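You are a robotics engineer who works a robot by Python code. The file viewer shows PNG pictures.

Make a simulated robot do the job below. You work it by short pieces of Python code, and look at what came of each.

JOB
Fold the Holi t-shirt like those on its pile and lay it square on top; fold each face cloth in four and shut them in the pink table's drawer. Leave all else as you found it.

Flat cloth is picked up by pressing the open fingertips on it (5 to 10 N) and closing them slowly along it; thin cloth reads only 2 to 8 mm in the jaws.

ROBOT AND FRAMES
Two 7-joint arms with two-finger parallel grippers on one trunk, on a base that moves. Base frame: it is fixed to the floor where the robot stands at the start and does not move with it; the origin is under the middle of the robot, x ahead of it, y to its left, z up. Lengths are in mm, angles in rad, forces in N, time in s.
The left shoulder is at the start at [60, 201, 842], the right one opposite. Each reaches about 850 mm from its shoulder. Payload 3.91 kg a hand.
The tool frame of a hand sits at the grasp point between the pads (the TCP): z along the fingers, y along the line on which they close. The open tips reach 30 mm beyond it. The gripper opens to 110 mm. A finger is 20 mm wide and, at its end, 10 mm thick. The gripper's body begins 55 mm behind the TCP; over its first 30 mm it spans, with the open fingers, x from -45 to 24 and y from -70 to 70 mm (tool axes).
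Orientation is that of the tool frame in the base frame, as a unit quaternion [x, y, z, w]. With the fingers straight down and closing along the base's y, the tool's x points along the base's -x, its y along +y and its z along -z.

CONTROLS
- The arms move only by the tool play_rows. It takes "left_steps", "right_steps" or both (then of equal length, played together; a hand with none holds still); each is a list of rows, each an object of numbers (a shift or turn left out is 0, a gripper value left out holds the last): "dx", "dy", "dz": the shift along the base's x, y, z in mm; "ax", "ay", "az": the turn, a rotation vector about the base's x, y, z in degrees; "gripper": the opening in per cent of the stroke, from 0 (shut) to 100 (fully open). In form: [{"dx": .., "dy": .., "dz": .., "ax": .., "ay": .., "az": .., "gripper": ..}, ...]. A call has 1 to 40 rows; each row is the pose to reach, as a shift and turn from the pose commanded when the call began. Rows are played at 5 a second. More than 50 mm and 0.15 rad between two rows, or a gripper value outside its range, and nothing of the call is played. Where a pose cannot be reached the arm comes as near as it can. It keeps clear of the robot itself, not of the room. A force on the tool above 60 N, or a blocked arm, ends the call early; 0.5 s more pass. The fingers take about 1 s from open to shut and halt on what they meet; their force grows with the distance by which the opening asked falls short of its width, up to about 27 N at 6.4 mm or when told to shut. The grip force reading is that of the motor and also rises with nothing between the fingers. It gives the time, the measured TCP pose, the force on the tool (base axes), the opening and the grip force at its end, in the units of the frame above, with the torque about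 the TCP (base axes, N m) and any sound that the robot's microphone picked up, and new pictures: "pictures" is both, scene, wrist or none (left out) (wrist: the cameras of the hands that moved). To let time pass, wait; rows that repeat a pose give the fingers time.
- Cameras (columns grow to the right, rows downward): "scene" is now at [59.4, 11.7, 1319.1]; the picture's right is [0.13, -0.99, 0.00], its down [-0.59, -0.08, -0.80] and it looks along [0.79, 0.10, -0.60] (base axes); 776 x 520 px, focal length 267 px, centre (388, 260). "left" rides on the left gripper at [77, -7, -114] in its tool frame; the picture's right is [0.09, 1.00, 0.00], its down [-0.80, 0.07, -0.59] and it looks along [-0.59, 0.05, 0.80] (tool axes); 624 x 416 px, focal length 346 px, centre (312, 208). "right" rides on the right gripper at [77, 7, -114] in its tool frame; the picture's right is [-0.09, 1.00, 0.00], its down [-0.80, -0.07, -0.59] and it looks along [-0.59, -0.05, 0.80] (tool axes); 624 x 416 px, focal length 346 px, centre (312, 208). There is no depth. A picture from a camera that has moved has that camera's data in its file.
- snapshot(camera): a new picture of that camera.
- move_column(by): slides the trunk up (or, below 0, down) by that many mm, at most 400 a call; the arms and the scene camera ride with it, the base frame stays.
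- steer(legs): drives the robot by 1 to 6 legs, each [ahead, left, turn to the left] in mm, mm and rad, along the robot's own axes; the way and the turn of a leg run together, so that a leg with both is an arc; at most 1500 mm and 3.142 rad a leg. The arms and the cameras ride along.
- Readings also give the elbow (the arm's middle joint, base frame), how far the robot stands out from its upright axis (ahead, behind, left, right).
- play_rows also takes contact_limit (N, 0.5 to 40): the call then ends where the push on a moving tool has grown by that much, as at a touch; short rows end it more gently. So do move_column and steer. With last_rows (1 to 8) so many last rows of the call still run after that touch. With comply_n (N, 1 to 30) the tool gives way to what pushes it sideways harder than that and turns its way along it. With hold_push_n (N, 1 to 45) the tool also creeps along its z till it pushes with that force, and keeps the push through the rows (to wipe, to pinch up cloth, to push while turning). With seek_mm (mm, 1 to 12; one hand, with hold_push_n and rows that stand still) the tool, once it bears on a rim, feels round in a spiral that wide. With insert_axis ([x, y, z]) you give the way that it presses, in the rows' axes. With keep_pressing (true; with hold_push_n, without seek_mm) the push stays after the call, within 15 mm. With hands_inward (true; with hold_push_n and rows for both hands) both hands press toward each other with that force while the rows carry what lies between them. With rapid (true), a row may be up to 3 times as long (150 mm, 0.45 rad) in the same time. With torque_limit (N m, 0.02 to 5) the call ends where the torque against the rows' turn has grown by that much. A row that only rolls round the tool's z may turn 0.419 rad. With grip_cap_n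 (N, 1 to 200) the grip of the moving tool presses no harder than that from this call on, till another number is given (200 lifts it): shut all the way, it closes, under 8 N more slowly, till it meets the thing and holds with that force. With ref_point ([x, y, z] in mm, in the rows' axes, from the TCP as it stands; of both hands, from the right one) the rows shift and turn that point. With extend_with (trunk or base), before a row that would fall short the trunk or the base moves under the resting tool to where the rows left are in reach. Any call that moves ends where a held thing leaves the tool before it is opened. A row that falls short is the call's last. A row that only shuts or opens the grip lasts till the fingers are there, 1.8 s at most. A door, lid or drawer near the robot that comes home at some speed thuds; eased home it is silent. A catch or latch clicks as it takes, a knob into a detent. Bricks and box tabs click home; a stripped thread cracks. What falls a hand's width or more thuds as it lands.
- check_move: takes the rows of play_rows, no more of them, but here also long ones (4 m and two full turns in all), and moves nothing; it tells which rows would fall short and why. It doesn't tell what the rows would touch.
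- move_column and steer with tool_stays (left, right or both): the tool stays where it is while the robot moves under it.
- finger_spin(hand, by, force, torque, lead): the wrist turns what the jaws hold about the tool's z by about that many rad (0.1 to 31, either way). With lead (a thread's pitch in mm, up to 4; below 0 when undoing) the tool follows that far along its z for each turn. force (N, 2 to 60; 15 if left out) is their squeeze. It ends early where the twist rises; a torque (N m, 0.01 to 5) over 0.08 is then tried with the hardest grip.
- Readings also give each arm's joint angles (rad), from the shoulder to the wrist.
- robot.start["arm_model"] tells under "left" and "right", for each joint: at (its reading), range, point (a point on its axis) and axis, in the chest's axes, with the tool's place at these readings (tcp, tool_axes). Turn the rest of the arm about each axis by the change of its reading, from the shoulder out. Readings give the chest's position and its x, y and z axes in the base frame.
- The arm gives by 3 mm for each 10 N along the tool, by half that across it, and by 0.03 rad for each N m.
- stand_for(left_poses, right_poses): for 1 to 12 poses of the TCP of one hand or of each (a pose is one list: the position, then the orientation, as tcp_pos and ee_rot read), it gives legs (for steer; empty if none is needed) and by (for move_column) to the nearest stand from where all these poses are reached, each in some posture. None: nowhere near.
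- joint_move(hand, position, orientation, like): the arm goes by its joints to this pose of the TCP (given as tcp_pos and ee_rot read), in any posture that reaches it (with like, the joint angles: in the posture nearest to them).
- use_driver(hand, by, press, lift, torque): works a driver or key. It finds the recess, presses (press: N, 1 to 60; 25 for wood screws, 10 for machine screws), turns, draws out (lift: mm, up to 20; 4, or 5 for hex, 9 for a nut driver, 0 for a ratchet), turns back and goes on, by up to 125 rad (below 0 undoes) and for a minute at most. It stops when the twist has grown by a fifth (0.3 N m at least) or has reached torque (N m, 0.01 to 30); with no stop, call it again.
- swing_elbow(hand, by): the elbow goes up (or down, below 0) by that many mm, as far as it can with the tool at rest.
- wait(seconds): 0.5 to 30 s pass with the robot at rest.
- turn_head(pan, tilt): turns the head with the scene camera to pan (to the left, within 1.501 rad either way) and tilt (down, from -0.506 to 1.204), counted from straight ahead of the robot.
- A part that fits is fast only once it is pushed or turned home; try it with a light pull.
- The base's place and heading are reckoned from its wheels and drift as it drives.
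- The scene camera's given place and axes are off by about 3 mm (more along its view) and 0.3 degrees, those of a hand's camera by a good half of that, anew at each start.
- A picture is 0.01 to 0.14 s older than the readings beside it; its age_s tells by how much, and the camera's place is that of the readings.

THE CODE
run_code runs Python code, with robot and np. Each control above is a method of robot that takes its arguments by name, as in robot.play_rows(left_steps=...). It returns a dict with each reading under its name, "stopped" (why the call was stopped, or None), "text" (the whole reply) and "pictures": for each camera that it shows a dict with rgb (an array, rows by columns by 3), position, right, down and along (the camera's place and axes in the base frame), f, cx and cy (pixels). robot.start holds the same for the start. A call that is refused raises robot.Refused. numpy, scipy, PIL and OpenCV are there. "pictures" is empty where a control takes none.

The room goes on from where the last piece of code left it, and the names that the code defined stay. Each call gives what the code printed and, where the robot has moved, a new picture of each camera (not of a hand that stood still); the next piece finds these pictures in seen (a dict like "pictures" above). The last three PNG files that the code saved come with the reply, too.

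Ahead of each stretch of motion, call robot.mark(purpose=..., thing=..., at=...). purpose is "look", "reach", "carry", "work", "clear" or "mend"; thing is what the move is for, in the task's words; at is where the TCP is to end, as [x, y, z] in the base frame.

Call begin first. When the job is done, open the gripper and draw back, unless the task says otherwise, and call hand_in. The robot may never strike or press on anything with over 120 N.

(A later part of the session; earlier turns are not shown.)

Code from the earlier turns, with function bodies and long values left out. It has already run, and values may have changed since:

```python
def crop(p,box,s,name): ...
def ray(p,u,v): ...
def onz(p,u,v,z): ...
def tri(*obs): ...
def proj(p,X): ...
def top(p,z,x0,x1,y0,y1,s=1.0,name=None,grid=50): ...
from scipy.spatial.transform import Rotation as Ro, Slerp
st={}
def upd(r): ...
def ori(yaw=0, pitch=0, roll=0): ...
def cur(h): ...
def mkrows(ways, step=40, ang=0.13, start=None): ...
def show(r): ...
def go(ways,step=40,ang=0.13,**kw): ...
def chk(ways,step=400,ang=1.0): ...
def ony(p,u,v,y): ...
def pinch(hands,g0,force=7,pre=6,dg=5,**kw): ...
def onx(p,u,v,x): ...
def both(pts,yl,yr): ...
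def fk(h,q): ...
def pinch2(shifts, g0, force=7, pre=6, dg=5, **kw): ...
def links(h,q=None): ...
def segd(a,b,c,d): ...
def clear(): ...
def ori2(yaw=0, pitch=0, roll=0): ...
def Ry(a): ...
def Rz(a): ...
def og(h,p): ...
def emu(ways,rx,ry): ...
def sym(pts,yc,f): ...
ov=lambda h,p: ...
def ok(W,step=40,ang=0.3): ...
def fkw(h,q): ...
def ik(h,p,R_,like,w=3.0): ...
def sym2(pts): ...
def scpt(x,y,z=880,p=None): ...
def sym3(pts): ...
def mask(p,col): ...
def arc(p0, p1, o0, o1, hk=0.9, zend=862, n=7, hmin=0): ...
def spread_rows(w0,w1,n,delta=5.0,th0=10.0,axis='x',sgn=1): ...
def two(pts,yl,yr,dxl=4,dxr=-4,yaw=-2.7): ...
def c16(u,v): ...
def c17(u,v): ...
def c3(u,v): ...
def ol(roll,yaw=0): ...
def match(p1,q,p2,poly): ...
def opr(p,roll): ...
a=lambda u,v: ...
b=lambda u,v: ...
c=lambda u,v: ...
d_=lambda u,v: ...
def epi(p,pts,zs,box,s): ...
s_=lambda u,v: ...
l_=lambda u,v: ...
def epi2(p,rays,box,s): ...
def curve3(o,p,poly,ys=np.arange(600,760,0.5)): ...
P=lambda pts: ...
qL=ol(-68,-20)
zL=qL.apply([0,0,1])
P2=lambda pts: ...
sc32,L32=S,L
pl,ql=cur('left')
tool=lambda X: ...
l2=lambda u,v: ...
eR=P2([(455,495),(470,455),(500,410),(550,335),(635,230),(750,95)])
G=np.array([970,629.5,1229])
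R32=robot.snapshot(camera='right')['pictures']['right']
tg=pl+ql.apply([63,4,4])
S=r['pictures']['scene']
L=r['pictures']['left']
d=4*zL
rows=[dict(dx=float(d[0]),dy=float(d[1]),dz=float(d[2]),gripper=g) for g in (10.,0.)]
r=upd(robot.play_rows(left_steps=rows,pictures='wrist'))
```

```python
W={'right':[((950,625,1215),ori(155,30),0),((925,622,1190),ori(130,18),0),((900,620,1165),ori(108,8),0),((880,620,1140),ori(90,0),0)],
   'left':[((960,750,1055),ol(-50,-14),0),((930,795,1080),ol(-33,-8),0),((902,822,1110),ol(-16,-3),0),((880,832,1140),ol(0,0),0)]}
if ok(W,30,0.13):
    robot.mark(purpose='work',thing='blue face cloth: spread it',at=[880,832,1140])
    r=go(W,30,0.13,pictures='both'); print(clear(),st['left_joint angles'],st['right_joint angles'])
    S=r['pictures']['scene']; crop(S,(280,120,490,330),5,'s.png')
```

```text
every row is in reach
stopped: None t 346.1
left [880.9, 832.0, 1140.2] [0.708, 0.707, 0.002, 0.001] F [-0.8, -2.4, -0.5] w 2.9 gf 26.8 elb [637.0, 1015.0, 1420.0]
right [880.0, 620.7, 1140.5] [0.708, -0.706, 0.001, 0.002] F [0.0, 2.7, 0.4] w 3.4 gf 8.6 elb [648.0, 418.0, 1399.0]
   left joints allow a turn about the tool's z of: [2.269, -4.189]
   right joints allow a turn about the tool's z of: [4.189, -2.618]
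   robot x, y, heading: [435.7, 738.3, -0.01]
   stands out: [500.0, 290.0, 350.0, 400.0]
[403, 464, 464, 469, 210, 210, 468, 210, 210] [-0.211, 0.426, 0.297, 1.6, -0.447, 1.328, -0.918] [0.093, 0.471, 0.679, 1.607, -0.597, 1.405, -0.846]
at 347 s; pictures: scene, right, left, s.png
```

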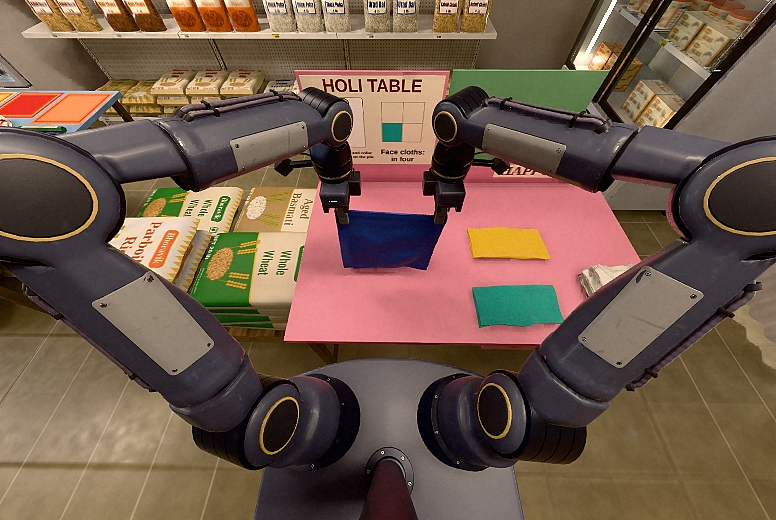

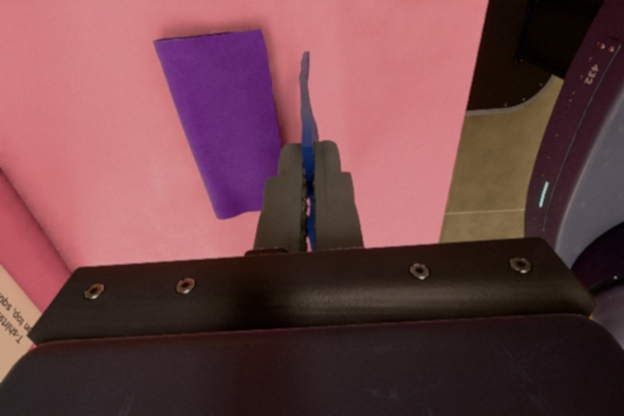

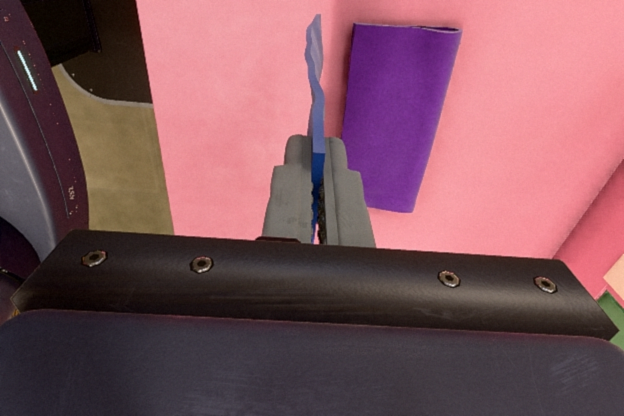

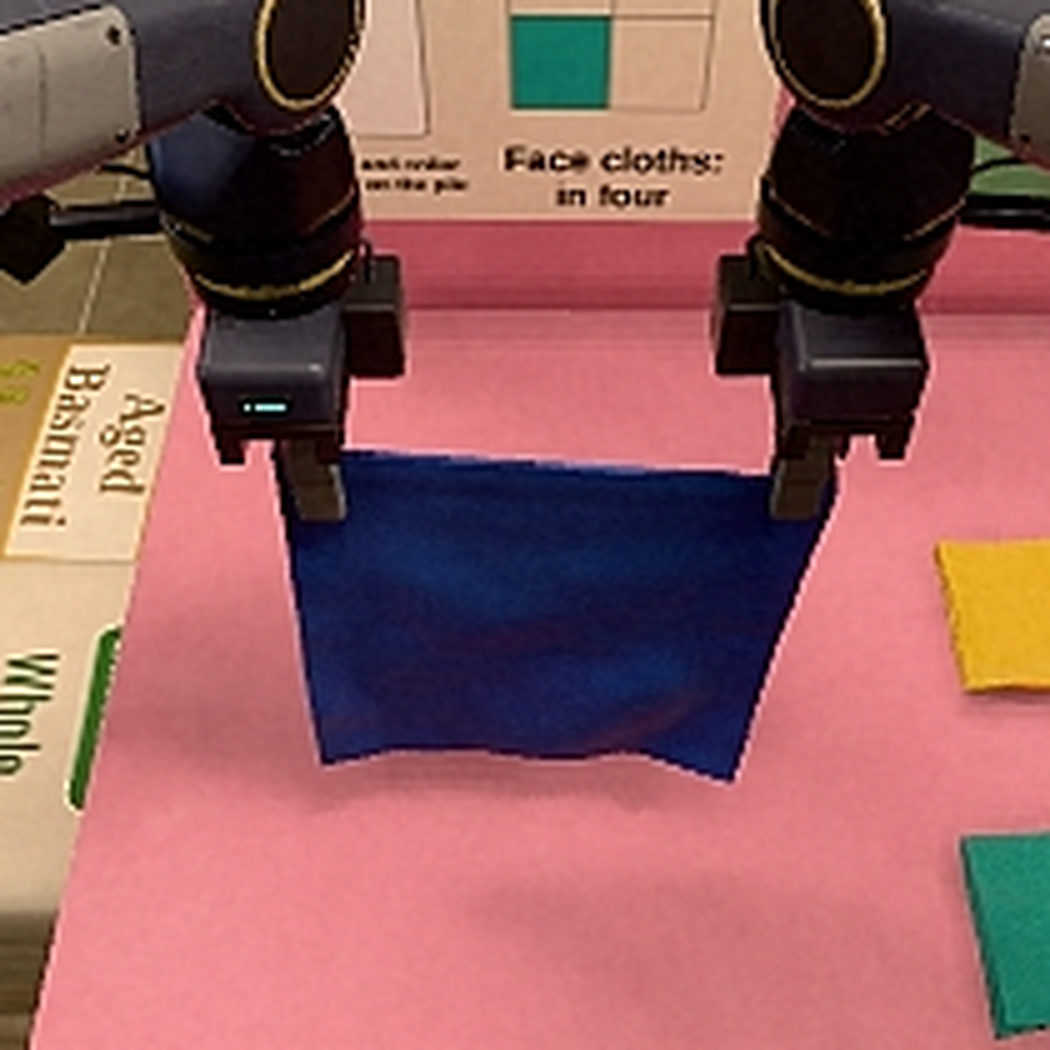

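```python
path=[(876,1085,0),(836,1040,0),(783,990,-3),(748,955,-8),(738,938,-14)]
W={'left':[((x,830,z),ori(-90,p),0) for x,z,p in path],'right':[((x,622,z+6),ori(90,p),0) for x,z,p in path]}
W2={'left':W['left']+[((800,830,915),ori(-90,-32),0),((885,830,858),ori(-90,-44),0)],'right':W['right']+[((800,622,915),ori(90,-32),0),((885,622,858),ori(90,-44),0)]}
if ok(W2,25,0.14):
    robot.mark(purpose='work',thing='blue face cloth: lay its lower half flat',at=[738,830,938])
    r=go(W,22,0.14,pictures='both'); print(clear(),st['left_joint angles'],st['right_joint angles'])
    S=r['pictures']['scene']; crop(S,(280,180,490,390),5,'s.png'); top(S,825,650,1100,520,950,2,'t.png')
```

```text
every row is in reach
stopped: None t 352.0
left [736.9, 829.8, 938.1] [0.7, 0.704, -0.087, -0.087] F [-1.1, 0.1, -0.1] w 2.9 gf 26.7 elb [700.0, 999.0, 1386.0]
right [738.0, 621.3, 943.9] [-0.701, 0.703, 0.086, -0.087] F [-0.4, 0.7, 0.4] w 3.4 gf 9.2 elb [701.0, 413.0, 1360.0]
   left joints allow a turn about the tool's z of: [2.793, -5.236]
   right joints allow a turn about the tool's z of: [5.236, -2.793]
   robot x, y, heading: [435.8, 738.3, -0.01]
   stands out: [410.0, 290.0, 330.0, 400.0]
[403, 407, 407, 404, 209, 209, 403, 209, 209] [-0.164, 0.642, 0.225, 2.166, -0.517, 0.784, -0.696] [0.152, 0.663, 0.546, 2.176, -0.731, 0.918, -0.567]
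at 352 s; pictures: scene, right, left, s.png, t.png
```

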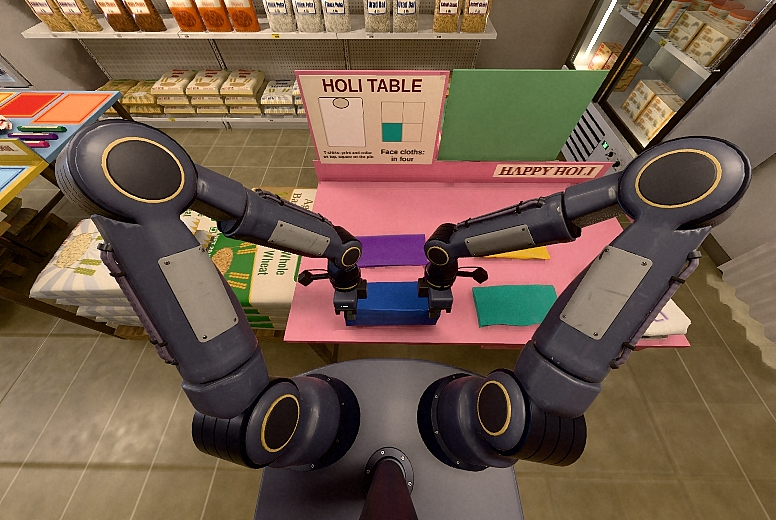

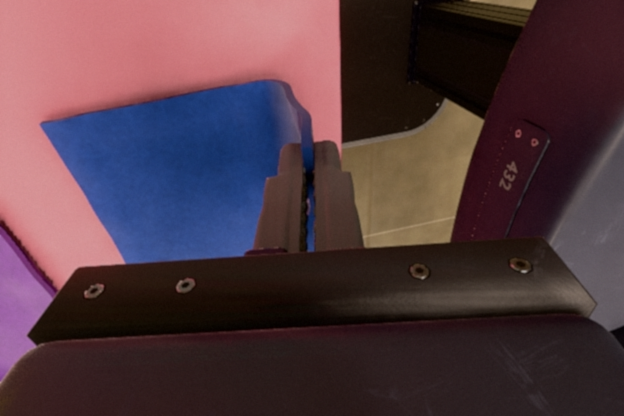

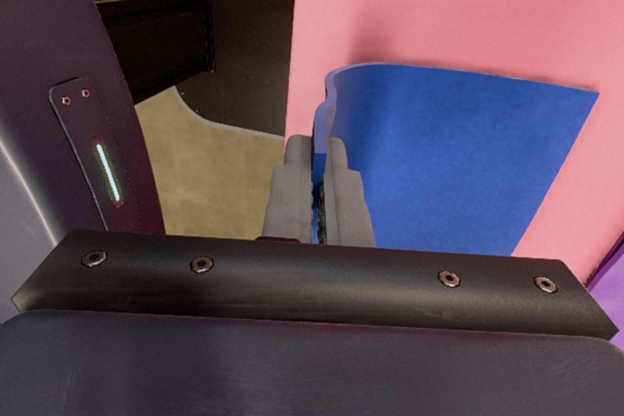

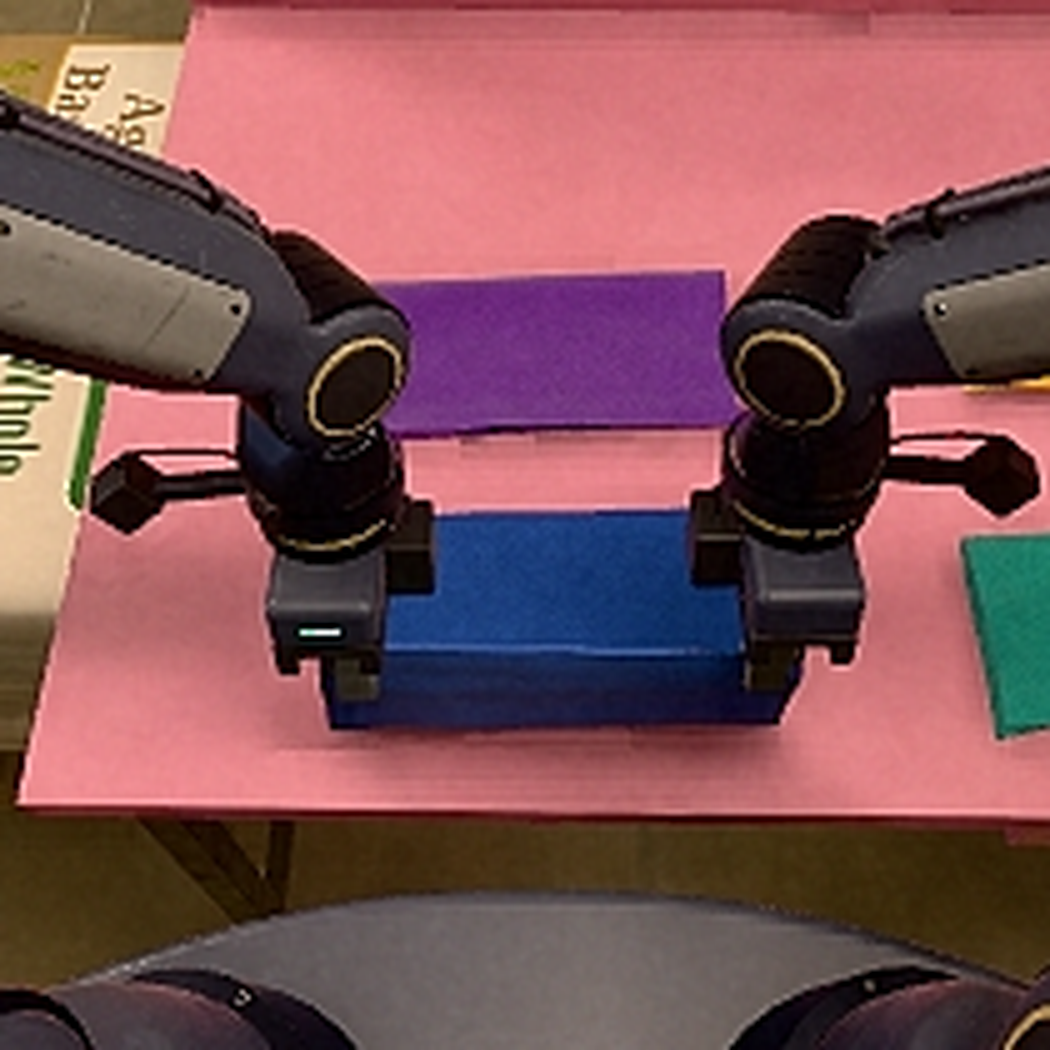

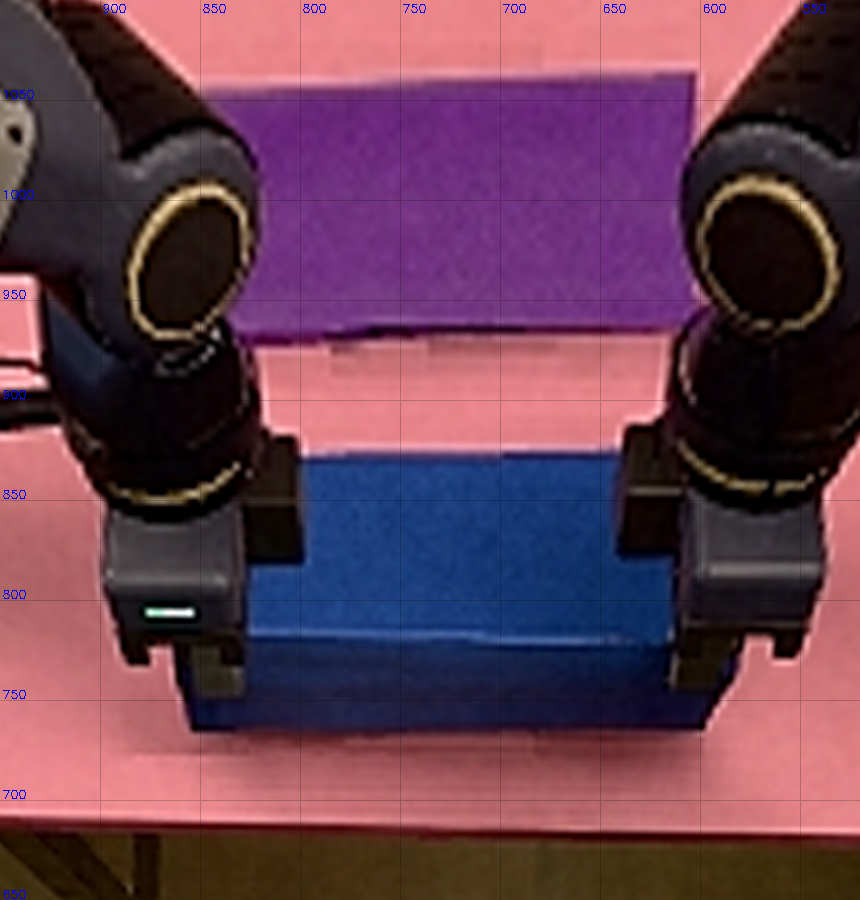

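```python
L=r['pictures']['left'];Rr=r['pictures']['right']
cL=onz(L,598,93,825); cR=onz(Rr,41,124,825); print(cL.round(),cR.round())
xl=cL[0]-5; xr=cR[0]+2; yl=cL[1]-19; yr=yl-208; print(yl,yr,cR[1]+17)
path=[(0.33,932,-25),(0.65,906,-35),(0.88,876,-42),(1,857,-44)]
W={'left':[((738+(xl-738)*f,830+(yl-830)*f,z),ori(-90,p),0) for f,z,p in path],'right':[((738+(xr-738)*f,622+(yr-622)*f,z),ori(90,p),0) for f,z,p in path]}
if abs(cL[0]-871)<10 and abs(cR[0]-873)<10 and abs(yl-830)<10 and ok(W,22,0.14):
    robot.mark(purpose='work',thing='blue face cloth: first fold',at=[float(xl),float(yl),857])
    r=go(W,20,0.12,pictures='both'); print(clear(),st['left_joint angles'],st['right_joint angles'])
    S=r['pictures']['scene']; top(S,828,650,1100,520,950,2,'t.png')
```

```text
[869. 858. 825.] [875. 613. 825.]
839.2725191604595 631.2725191604595 629.9625348637863
every row is in reach
stopped: None t 355.0
left [864.3, 840.1, 856.8] [0.656, 0.655, -0.265, -0.266] F [-1.3, -0.2, 0.1] w 2.9 gf 26.9 elb [821.0, 979.0, 1217.0]
right [877.0, 631.1, 856.2] [0.658, -0.654, -0.264, 0.263] F [-0.2, 0.9, -0.1] w 3.4 gf 8.9 elb [821.0, 462.0, 1181.0]
   left joints allow a turn about the tool's z of: [2.269, -4.887]
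   right joints allow a turn about the tool's z of: [4.887, -2.269]
   robot x, y, heading: [435.7, 738.3, -0.01]
   stands out: [640.0, 290.0, 320.0, 350.0]
[403, 448, 451, 451, 209, 208, 455, 209, 208] [0.024, 1.258, 0.209, 1.25, -0.353, 1.491, -1.108] [0.141, 1.332, 0.456, 1.175, -0.565, 1.597, -1.005]
at 355 s; pictures: scene, right, left, t.png
```

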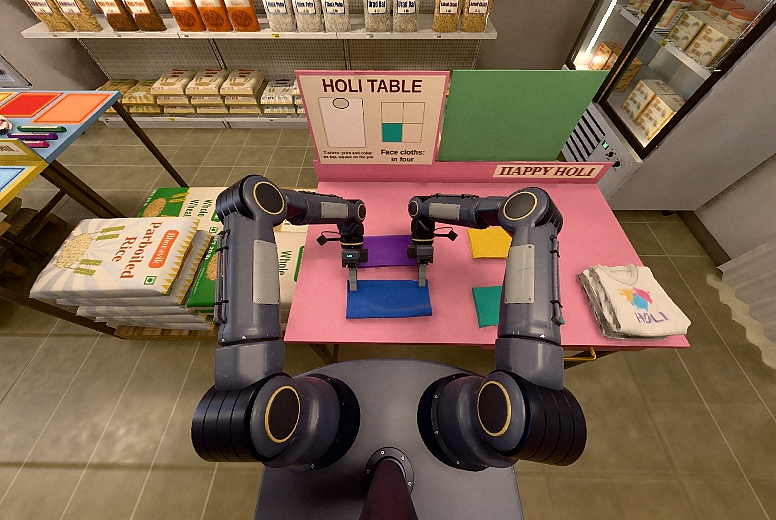

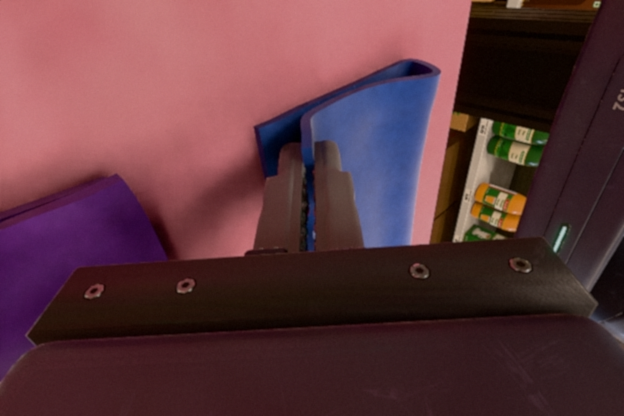

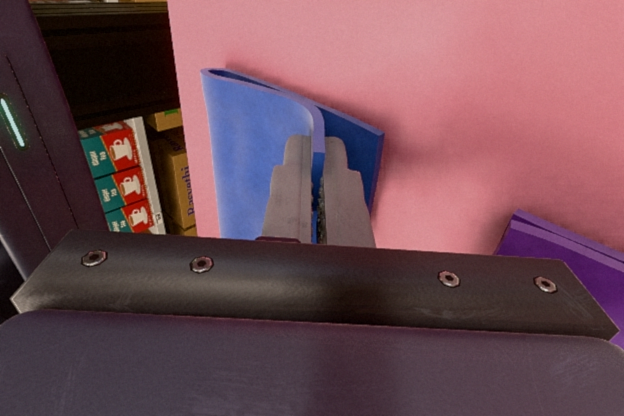

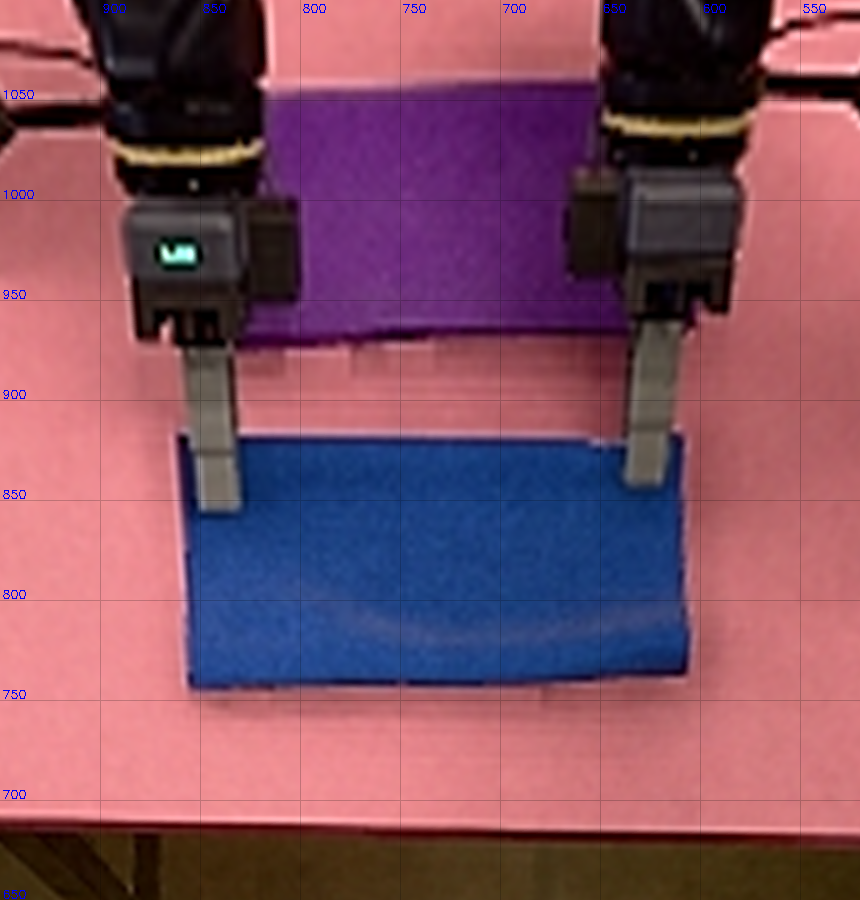

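```python
L=r['pictures']['left'];Rr=r['pictures']['right']
print(onz(L,383,132,825).round(),onz(Rr,255,126,825).round(),onz(L,202,70,833).round(),onz(Rr,440,71,833).round())
for h,p,uv in (('left',L,(319,152)),('right',Rr,(308,163))):
    pp,qq=cur(h); o,d=ray(p,*uv); o=qq.inv().apply(o-pp); d=qq.inv().apply(d)
    print(h,[(o+d*(x-o[0])/d[0]).round(1).tolist() for x in (15,17,19,21)])
```

```text
[871. 860. 825.] [877. 611. 825.] [749. 856. 833.] [741. 621. 833.]
left [[15.0, 1.3, 5.8], [17.0, 1.0, 1.9], [19.0, 0.8, -2.0], [21.0, 0.5, -5.9]]
right [[15.0, 0.6, -3.8], [17.0, 0.8, -7.4], [19.0, 1.0, -11.0], [21.0, 1.2, -14.6]]
at 355 s; pictures: none, as the robot has not moved
```

```python
pl,ql=cur('left');pr,qr=cur('right')
W={'left':[(pl+[0,0,2],None,13,1),(pl+[0,0,4],None,13,1),(pl+[30,0,27],None,13,12),(pl+[30,40,90],ori(-90,-25),13,30),((880,980,1040),ori(-90,0),13,40)],
   'right':[(pr+[0,0,2],None,13,2),(pr+[0,0,4],None,13,1),(pr+[30,0,27],None,13,12),(pr+[20,-40,90],ori(90,-25),13,30),((800,440,1000),ori(90,0),36,40)]}
if ok(W,22,0.14):
    robot.mark(purpose='clear',thing='blue face cloth',at=[800,440,1000])
    r=go(W,20,0.13,pictures='both'); print(clear(),st['left_joint angles'],st['right_joint angles'])
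    S=r['pictures']['scene']; sc33=S; top(S,828,650,1150,150,950,1.5,'t.png')
    for yaw in (90,-90):
      for p in (50,60,75):
        Wt={'right':[((600,195,900),ori(yaw,35),36),((600,195,790),ori(yaw,p),36),((652,195,749),ori(yaw,p),36),((500,195,749),None,36),((400,195,749),None,36),((340,195,749),None,36)]}
        print(yaw,p,end=' '); chk(Wt,100,0.5)
```

```text
every row is in reach
stopped: None t 359.4
left [880.5, 979.6, 1040.2] [0.708, 0.706, -0.001, 0.001] F [-0.7, 0.1, -0.3] w 14.0 gf 0.0 elb [626.0, 1067.0, 1407.0]
right [799.4, 441.1, 1000.5] [-0.706, 0.708, 0.002, -0.001] F [0.1, -0.1, 0.0] w 39.3 gf 0.0 elb [569.0, 368.0, 1405.0]
   left joints allow a turn about the tool's z of: [1.92, -5.585]
   right joints allow a turn about the tool's z of: [4.538, -2.094]
   robot x, y, heading: [435.7, 738.3, -0.01]
   stands out: [500.0, 290.0, 400.0, 440.0]
[403, 584, 580, 587, 547, 547, 587, 546, 545] [0.183, 0.386, 0.23, 1.812, -0.511, 1.026, -1.248] [0.675, 0.286, 0.562, 2.087, -0.667, 0.881, -1.26]
90 50 right hand would fall short: row 4, 5, 6, 7, 8, 9, 10, 11 (row 4: joint 1, 2 at its end (1 is at the shoulder); short by 8.0 mm and 0.017 rad; another posture of the arm reaches the last pose; with extend_with the robot looks for a place from which the rows are in reach)
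90 60 right hand would fall short: row 4, 5, 6, 7, 8, 9, 10, 11 (row 4: joint 1, 2 at its end (1 is at the shoulder); short by 8.0 mm and 0.017 rad; another posture of the arm reaches the last pose; with extend_with the robot looks for a place from which the rows are in reach)
90 75 right hand would fall short: row 4, 5, 6, 7, 8, 9, 10, 11 (row 4: joint 1, 2 at its end (1 is at the shoulder); short by 8.0 mm and 0.017 rad; another posture of the arm reaches the last pose; with extend_with the robot looks for a place from which the rows are in reach)
-90 50 every row is in reach
-90 60 every row is in reach
-90 75 every row is in reach
at 359 s; pictures: scene, right, left, t.png
```

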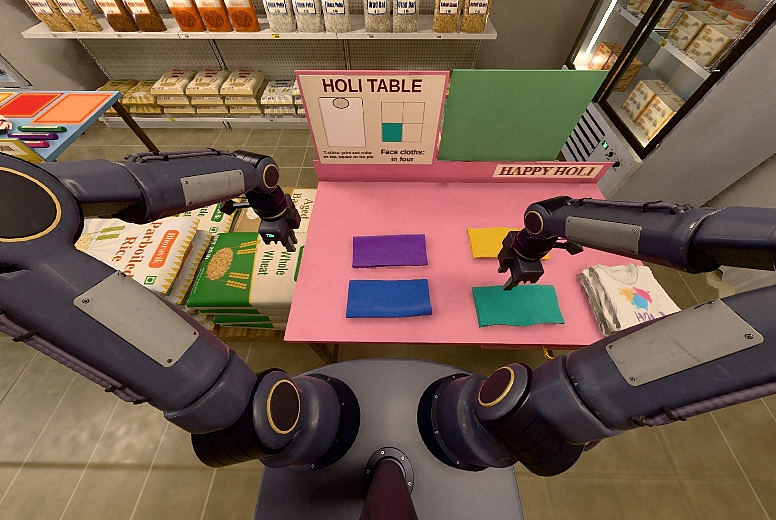

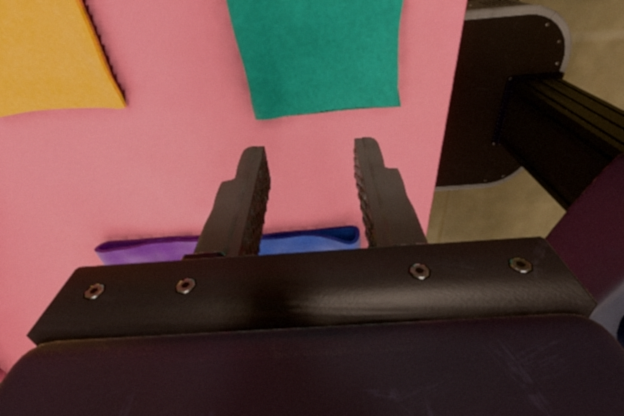

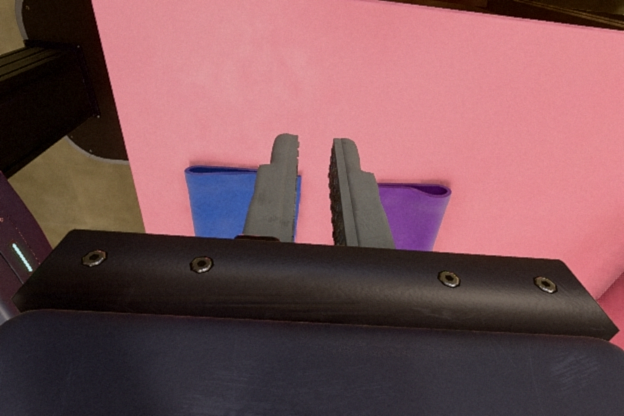

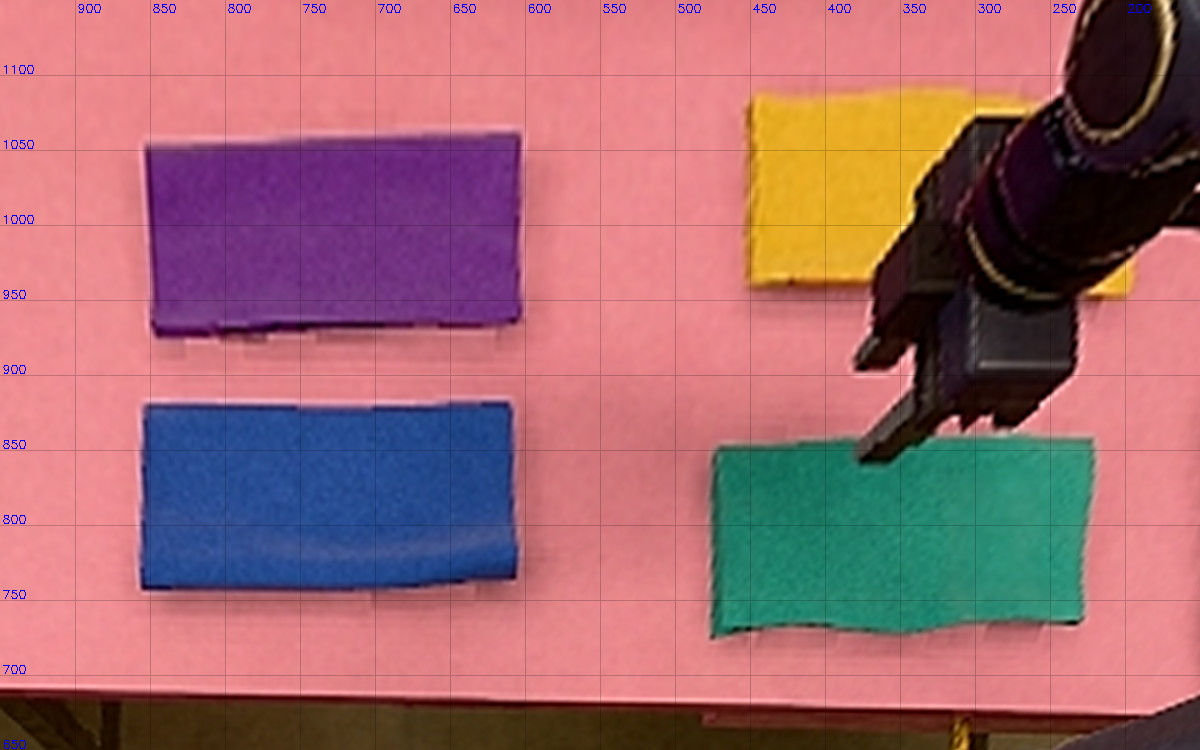

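```python
def trace(h,way,q=None,step=40,ang=0.15,verbose=True,start=None):
    q=np.array(st[h+'_joint angles'] if q is None else q,float); p0,o0=cur(h) if start is None else start
    for w in way:
        p1=np.array(w[0],float); o1=w[1] if w[1] is not None else o0
        n=max(1,int(np.linalg.norm(p1-p0)/step),int((o1*o0.inv()).magnitude()/ang)); mx=0
        for k in range(1,n+1):
            pp=p0+(p1-p0)*k/n; oo=Ro.from_rotvec((o1*o0.inv()).as_rotvec()*k/n)*o0
            qn=ik(h,pp,oo,q); mx=max(mx,np.abs(qn-q).max()); q=qn
        P_,T=fkw(h,q)
        if verbose: print('  ',p1.round(),q.round(2),'elb',P_[3].round(),'err',np.linalg.norm(P_[7]-p1).round(1),'maxdq',round(mx,2))
        p0,o0=p1,o1
    return q
for yaw,mid in ((90,[((700,300,960),ori(90,25))]),(-90,[((700,300,960),ori(10,15))])):
    for p in (55,):
        print(yaw,p)
        trace('right',mid+[((600,195,860),ori(yaw,40)),((600,195,790),ori(yaw,p)),((652,195,749),ori(yaw,p)),((500,195,749),None),((400,195,749),None),((340,195,749),None)])
```

```text
90 55
   [700. 300. 960.] [ 2.07  0.21  1.1   2.31  0.06  0.22 -2.74] elb [ 461.  364. 1410.] err 0.2 maxdq 0.76
   [600. 195. 860.] [ 2.25  0.82  0.97  1.98 -0.26  0.29 -3.  ] elb [ 339.  277. 1272.] err 19.9 maxdq 0.19
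   [600. 195. 790.] [ 2.25  1.17  0.99  1.84 -0.48  0.26 -3.  ] elb [ 298.  264. 1161.] err 35.7 maxdq 0.35
   [652. 195. 749.] [ 2.25  1.44  1.08  1.74 -0.67  0.29 -3.  ] elb [ 283.  277. 1073.] err 16.7 maxdq 0.27
   [500. 195. 749.] [ 2.25  1.12  0.79  1.8  -0.51  0.24 -3.  ] elb [ 303.  264. 1179.] err 51.9 maxdq 0.13
   [400. 195. 749.] [ 2.25  1.01  0.62  1.79 -0.5   0.23 -3.  ] elb [ 314.  266. 1213.] err 65.5 maxdq 0.09
   [340. 195. 749.] [ 2.25  0.98  0.52  1.76 -0.51  0.23 -3.  ] elb [ 318.  267. 1224.] err 71.9 maxdq 0.1
-90 55
   [700. 300. 960.] [ 1.2   0.11  0.28  2.25 -0.07  0.35 -1.1 ] elb [ 509.  386. 1424.] err 0.0 maxdq 0.11
   [600. 195. 860.] [ 1.94  0.62  0.37  1.98  1.06  0.6  -1.13] elb [ 423.  269. 1317.] err 0.0 maxdq 0.19
   [600. 195. 790.] [ 2.05  0.99  0.43  1.79  1.09  0.75 -1.37] elb [ 364.  237. 1209.] err 0.0 maxdq 0.37
   [652. 195. 749.] [ 1.95  1.13  0.48  1.72  1.17  0.62 -1.43] elb [ 380.  220. 1160.] err 0.0 maxdq 0.14
   [500. 195. 749.] [ 2.15  1.11  0.29  1.59  0.93  0.96 -1.37] elb [ 328.  247. 1174.] err 0.0 maxdq 0.11
   [400. 195. 749.] [ 2.25  1.16  0.18  1.39  0.83  1.19 -1.33] elb [ 298.  264. 1163.] err 0.0 maxdq 0.12
   [340. 195. 749.] [ 2.25  1.22  0.03  1.21  0.86  1.38 -1.34] elb [ 294.  265. 1145.] err 0.0 maxdq 0.19
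at 359 s; pictures: none, as the robot has not moved
```

```python
W={'right':[((700,300,960),ori(10,15),40),((605,200,860),ori(-60,40),40),((598,195,786),ori(-82,53),40)]}
if ok(W,35,0.145):
    robot.mark(purpose='reach',thing='drawer handle',at=[598,195,786])
    r=go(W,35,0.145,pictures='both'); print(st['right_joint angles']); RH=r['pictures']['right']
    crop(RH,(100,0,540,260),3,'r.png')
```

```text
every row is in reach
stopped: None t 365.2
left [879.3, 978.8, 1040.7] [0.708, 0.706, -0.001, 0.001] F [-0.8, 0.1, -0.3] w 14.0 gf 0.1 elb [626.0, 1067.0, 1408.0]
right [599.5, 194.8, 786.2] [0.587, 0.676, 0.293, 0.334] F [-0.9, -0.7, 0.4] w 44.4 gf 0.1 elb [366.0, 237.0, 1212.0]
   right joints allow a turn about the tool's z of: [4.538, -1.745]
   robot x, y, heading: [435.7, 738.3, -0.01]
   stands out: [500.0, 290.0, 400.0, 590.0]
[2.042, 0.981, 0.429, 1.798, 1.079, 0.707, -1.497]
at 365 s; pictures: scene, right, r.png
```

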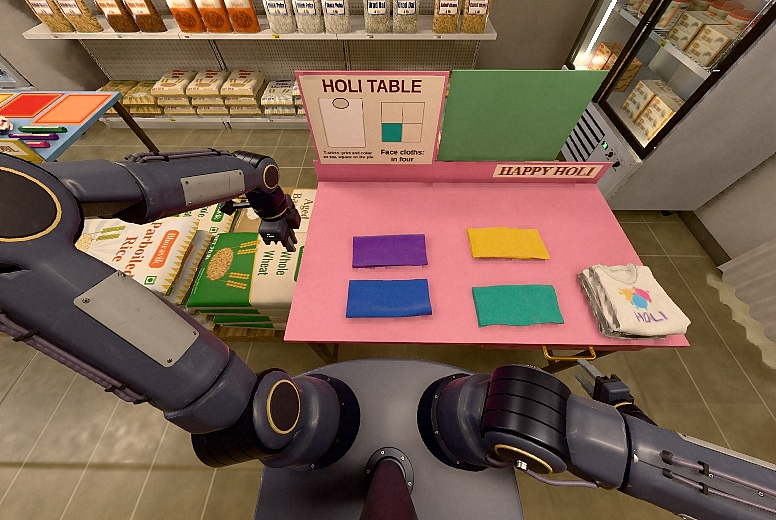

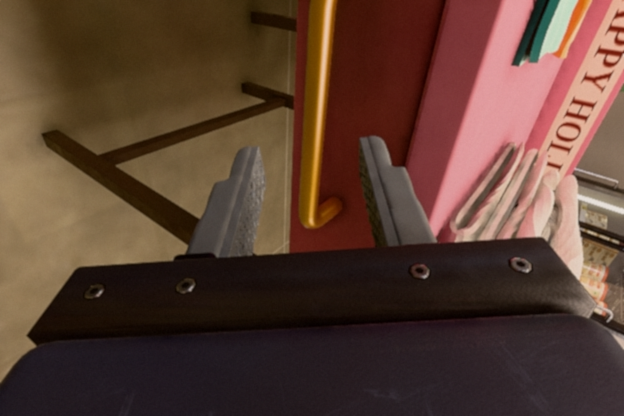

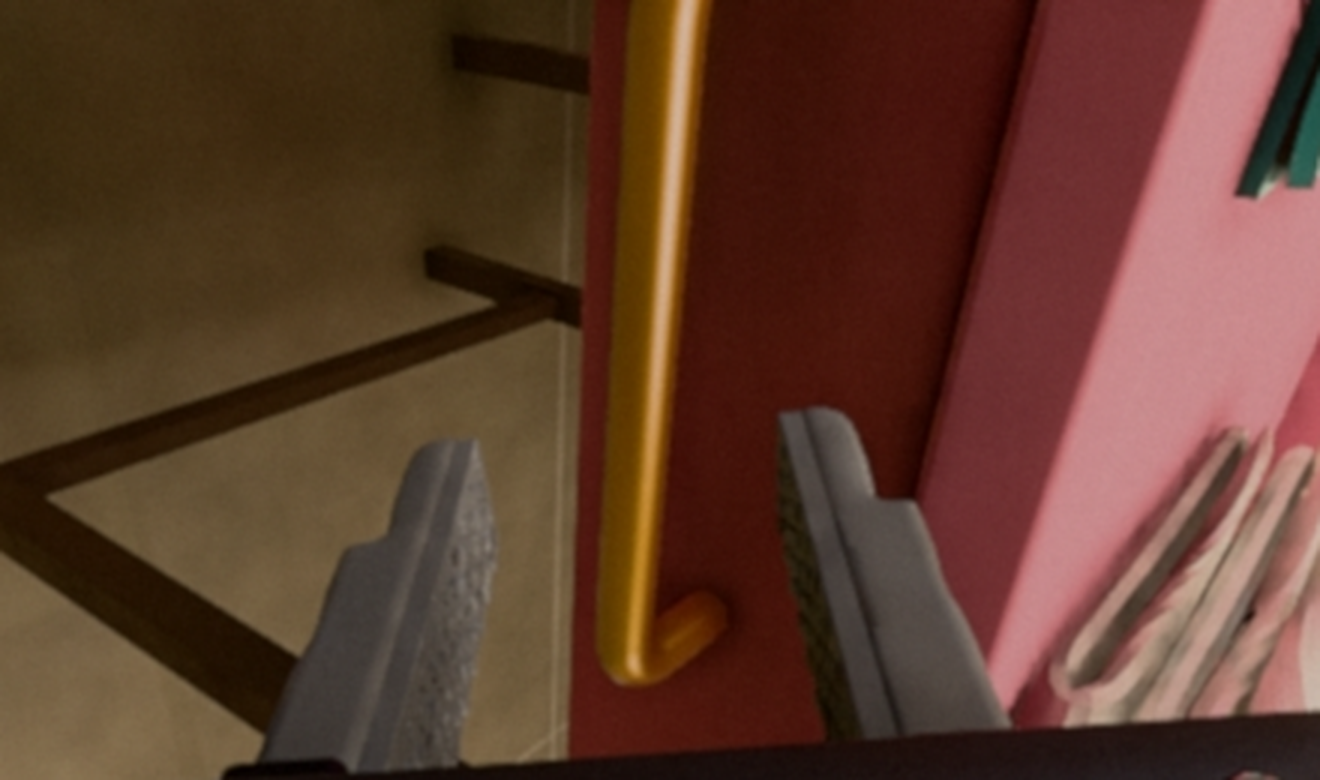

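```python
S=r['pictures']['scene']; sc34=S
crop(S,(530,330,620,385),12,'s.png')
for uv in [(627,660),(640,420),(668,10)]:
    print([onx(RH,100+uv[0]/3,uv[1]/3,x).round(1).tolist() for x in (645,650,655,660,665)])
for x in (650,655,660):
    X=onx(RH,100+627/3,660/3,x); print(X.round(),((proj(S,X)-[530,330])*12).round())
print([onx(RH,100+715/3,612/3,x).round(1).tolist() for x in (680,685,690,695)])
top(S,828,650,1150,150,950,1.5,'t.png')
```

```text
[[645.0, 137.1, 753.9], [650.0, 132.3, 750.3], [655.0, 127.4, 746.7], [660.0, 122.6, 743.2], [665.0, 117.7, 739.6]]
[[645.0, 191.8, 753.6], [650.0, 188.9, 750.0], [655.0, 186.0, 746.4], [660.0, 183.1, 742.9], [665.0, 180.2, 739.3]]
[[645.0, 255.4, 754.3], [650.0, 254.8, 750.7], [655.0, 254.2, 747.2], [660.0, 253.6, 743.6], [665.0, 252.9, 740.0]]
[650. 132. 750.] [759. 360.]
[655. 127. 747.] [761. 342.]
[660. 123. 743.] [762. 324.]
[[680.0, 130.5, 753.5], [685.0, 126.4, 750.7], [690.0, 122.3, 747.8], [695.0, 118.2, 744.9]]
at 365 s; pictures: s.png, t.png
```

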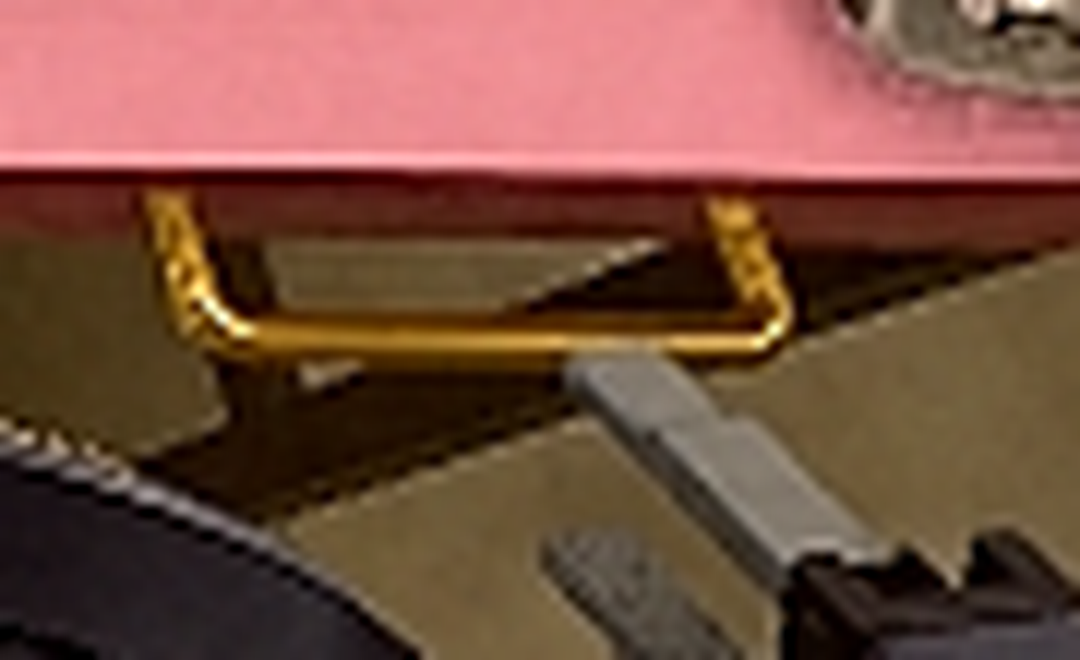

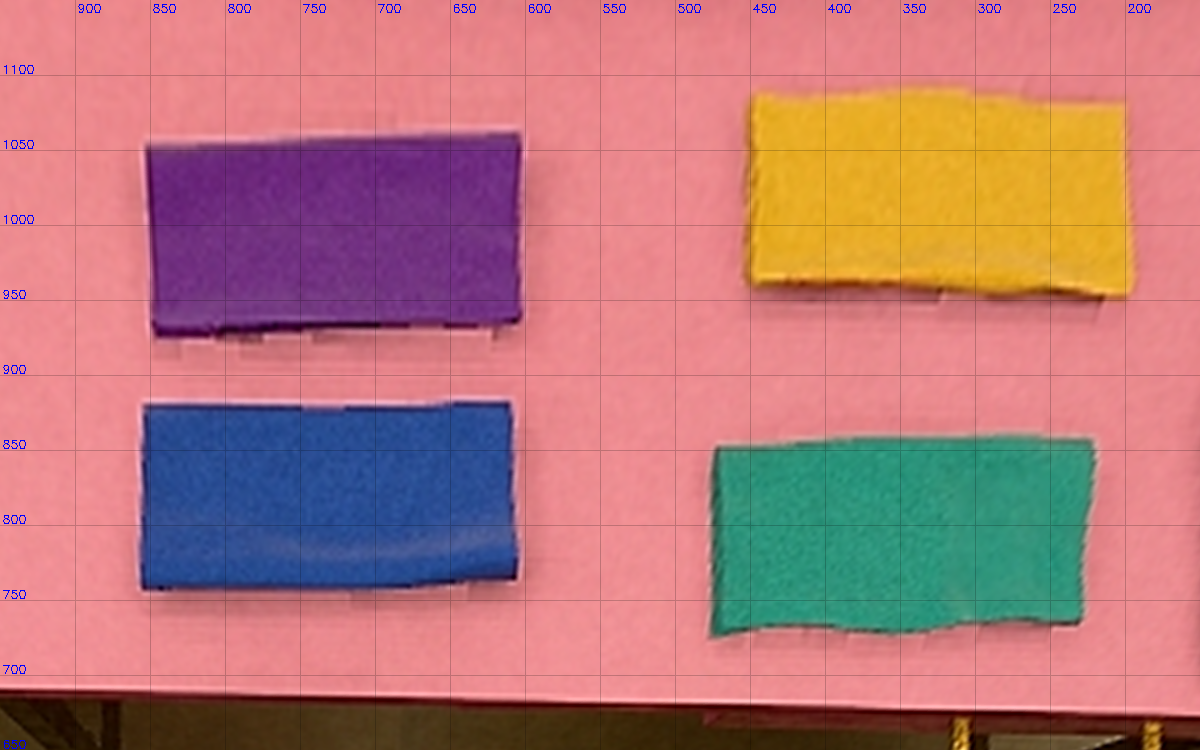

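```python
qH=ori(-90,55); zH=qH.apply([0,0,1]); H=np.array([655.5,193,746.5]); GH=H-11*zH
W={'right':[(GH-25*zH,qH,24,14),(GH,qH,24,10)]}
rows=mkrows(W,14,0.1)['right_steps']; last=dict(rows[-1]); rows+=[dict(last,gripper=0.)]
if ok(W):
    robot.mark(purpose='reach',thing='drawer handle',at=[float(v) for v in GH])
    r=upd(robot.play_rows(right_steps=rows,pictures='wrist')); show(r); crop(r['pictures']['right'],(100,0,540,260),3,'r.png')
```

```text
every row is in reach
stopped: None t 367.5
left [879.4, 978.7, 1040.7] [0.708, 0.706, -0.001, 0.001] F [-0.7, 0.0, -0.4] w 14.0 gf 0.1 elb [626.0, 1067.0, 1408.0]
right [645.8, 192.6, 753.2] [0.63, 0.625, 0.325, 0.327] F [-1.3, -0.5, 0.3] w 11.8 gf 27.2 elb [380.0, 222.0, 1167.0]
   right joints allow a turn about the tool's z of: [4.538, -2.094]
   robot x, y, heading: [435.7, 738.3, -0.01]
   stands out: [500.0, 290.0, 400.0, 590.0]
at 368 s; pictures: scene, right, r.png
```

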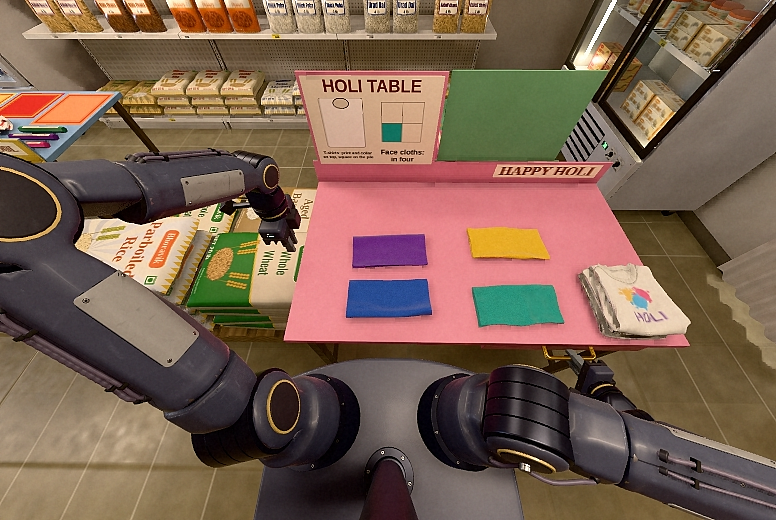

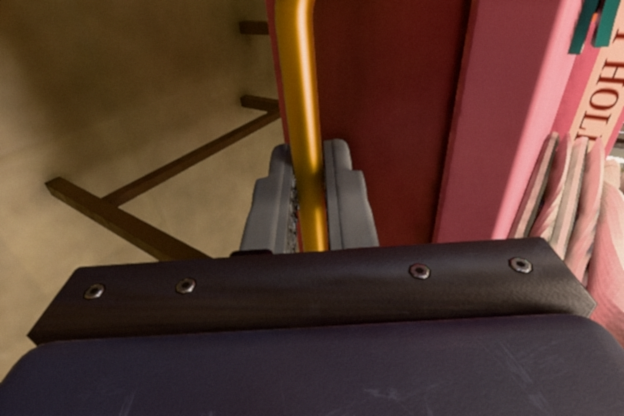

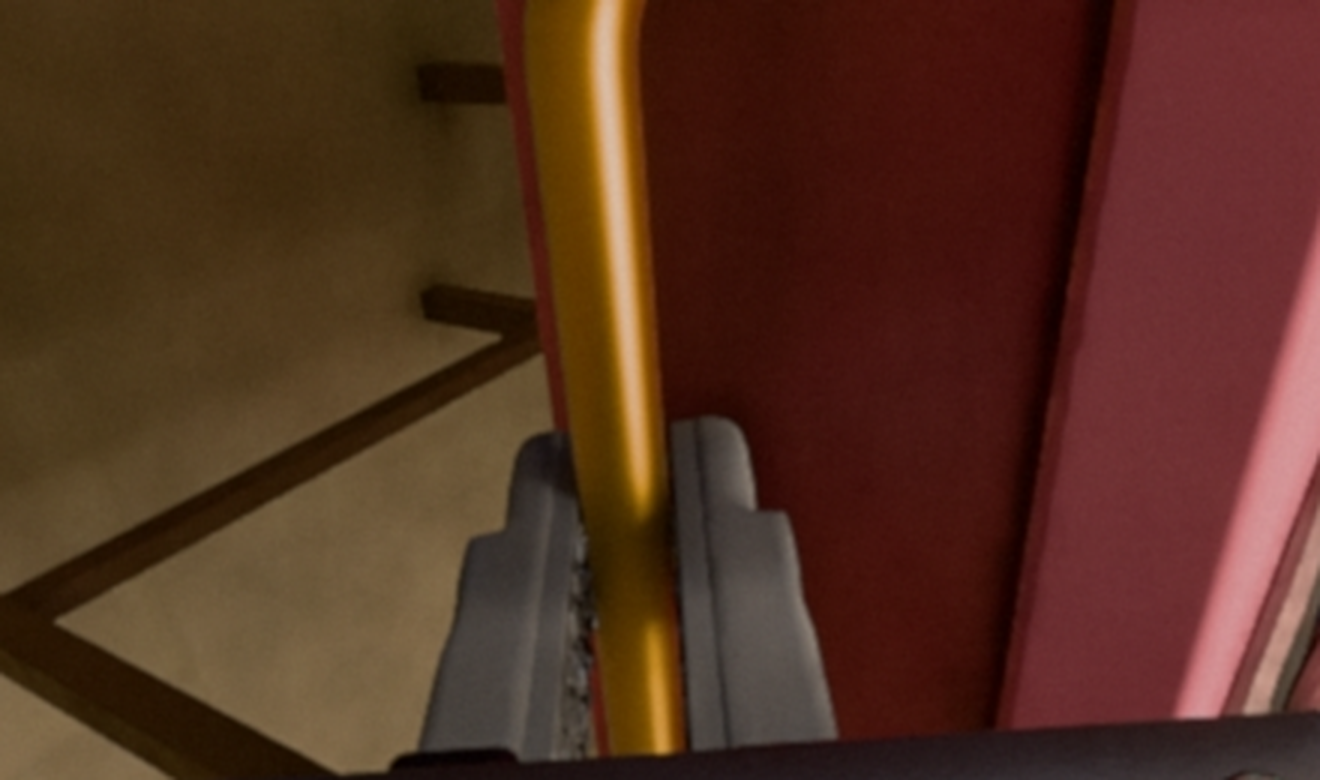

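```python
H0=cur('right')[0].copy()
ds=[3,7,12,20,30,42,56,72,88,104,120,136,151,165,177,185,190]
rows=[dict(dx=-float(s),dy=0.0125*s) for s in ds]
print(robot.check_move(right_steps=rows)['text'])
robot.mark(purpose='work',thing='drawer: pull it open',at=[float(H0[0]-190),float(H0[1]+2),float(H0[2])])
r=upd(robot.play_rows(right_steps=rows,comply_n=10,pictures='both')); show(r); print(st['right_joint angles'])
crop(r['pictures']['scene'],(440,300,720,500),4,'s.png')
```

```text
every row is in reach
stopped: None t 371.3
left [880.0, 979.1, 1040.4] [0.708, 0.706, -0.002, 0.001] F [-0.9, 0.0, -0.2] w 14.0 gf 0.1 elb [626.0, 1067.0, 1408.0]
right [464.6, 197.0, 753.3] [0.626, 0.624, 0.333, 0.328] F [12.6, 1.1, 1.3] w 11.8 gf 26.8 elb [317.0, 254.0, 1175.0]
   right joints allow a turn about the tool's z of: [4.538, -1.571]
   robot x, y, heading: [435.7, 738.3, -0.01]
   stands out: [500.0, 290.0, 400.0, 590.0]
[2.19, 1.119, 0.239, 1.532, 0.89, 1.059, -1.351]
at 371 s; pictures: scene, right, s.png
```

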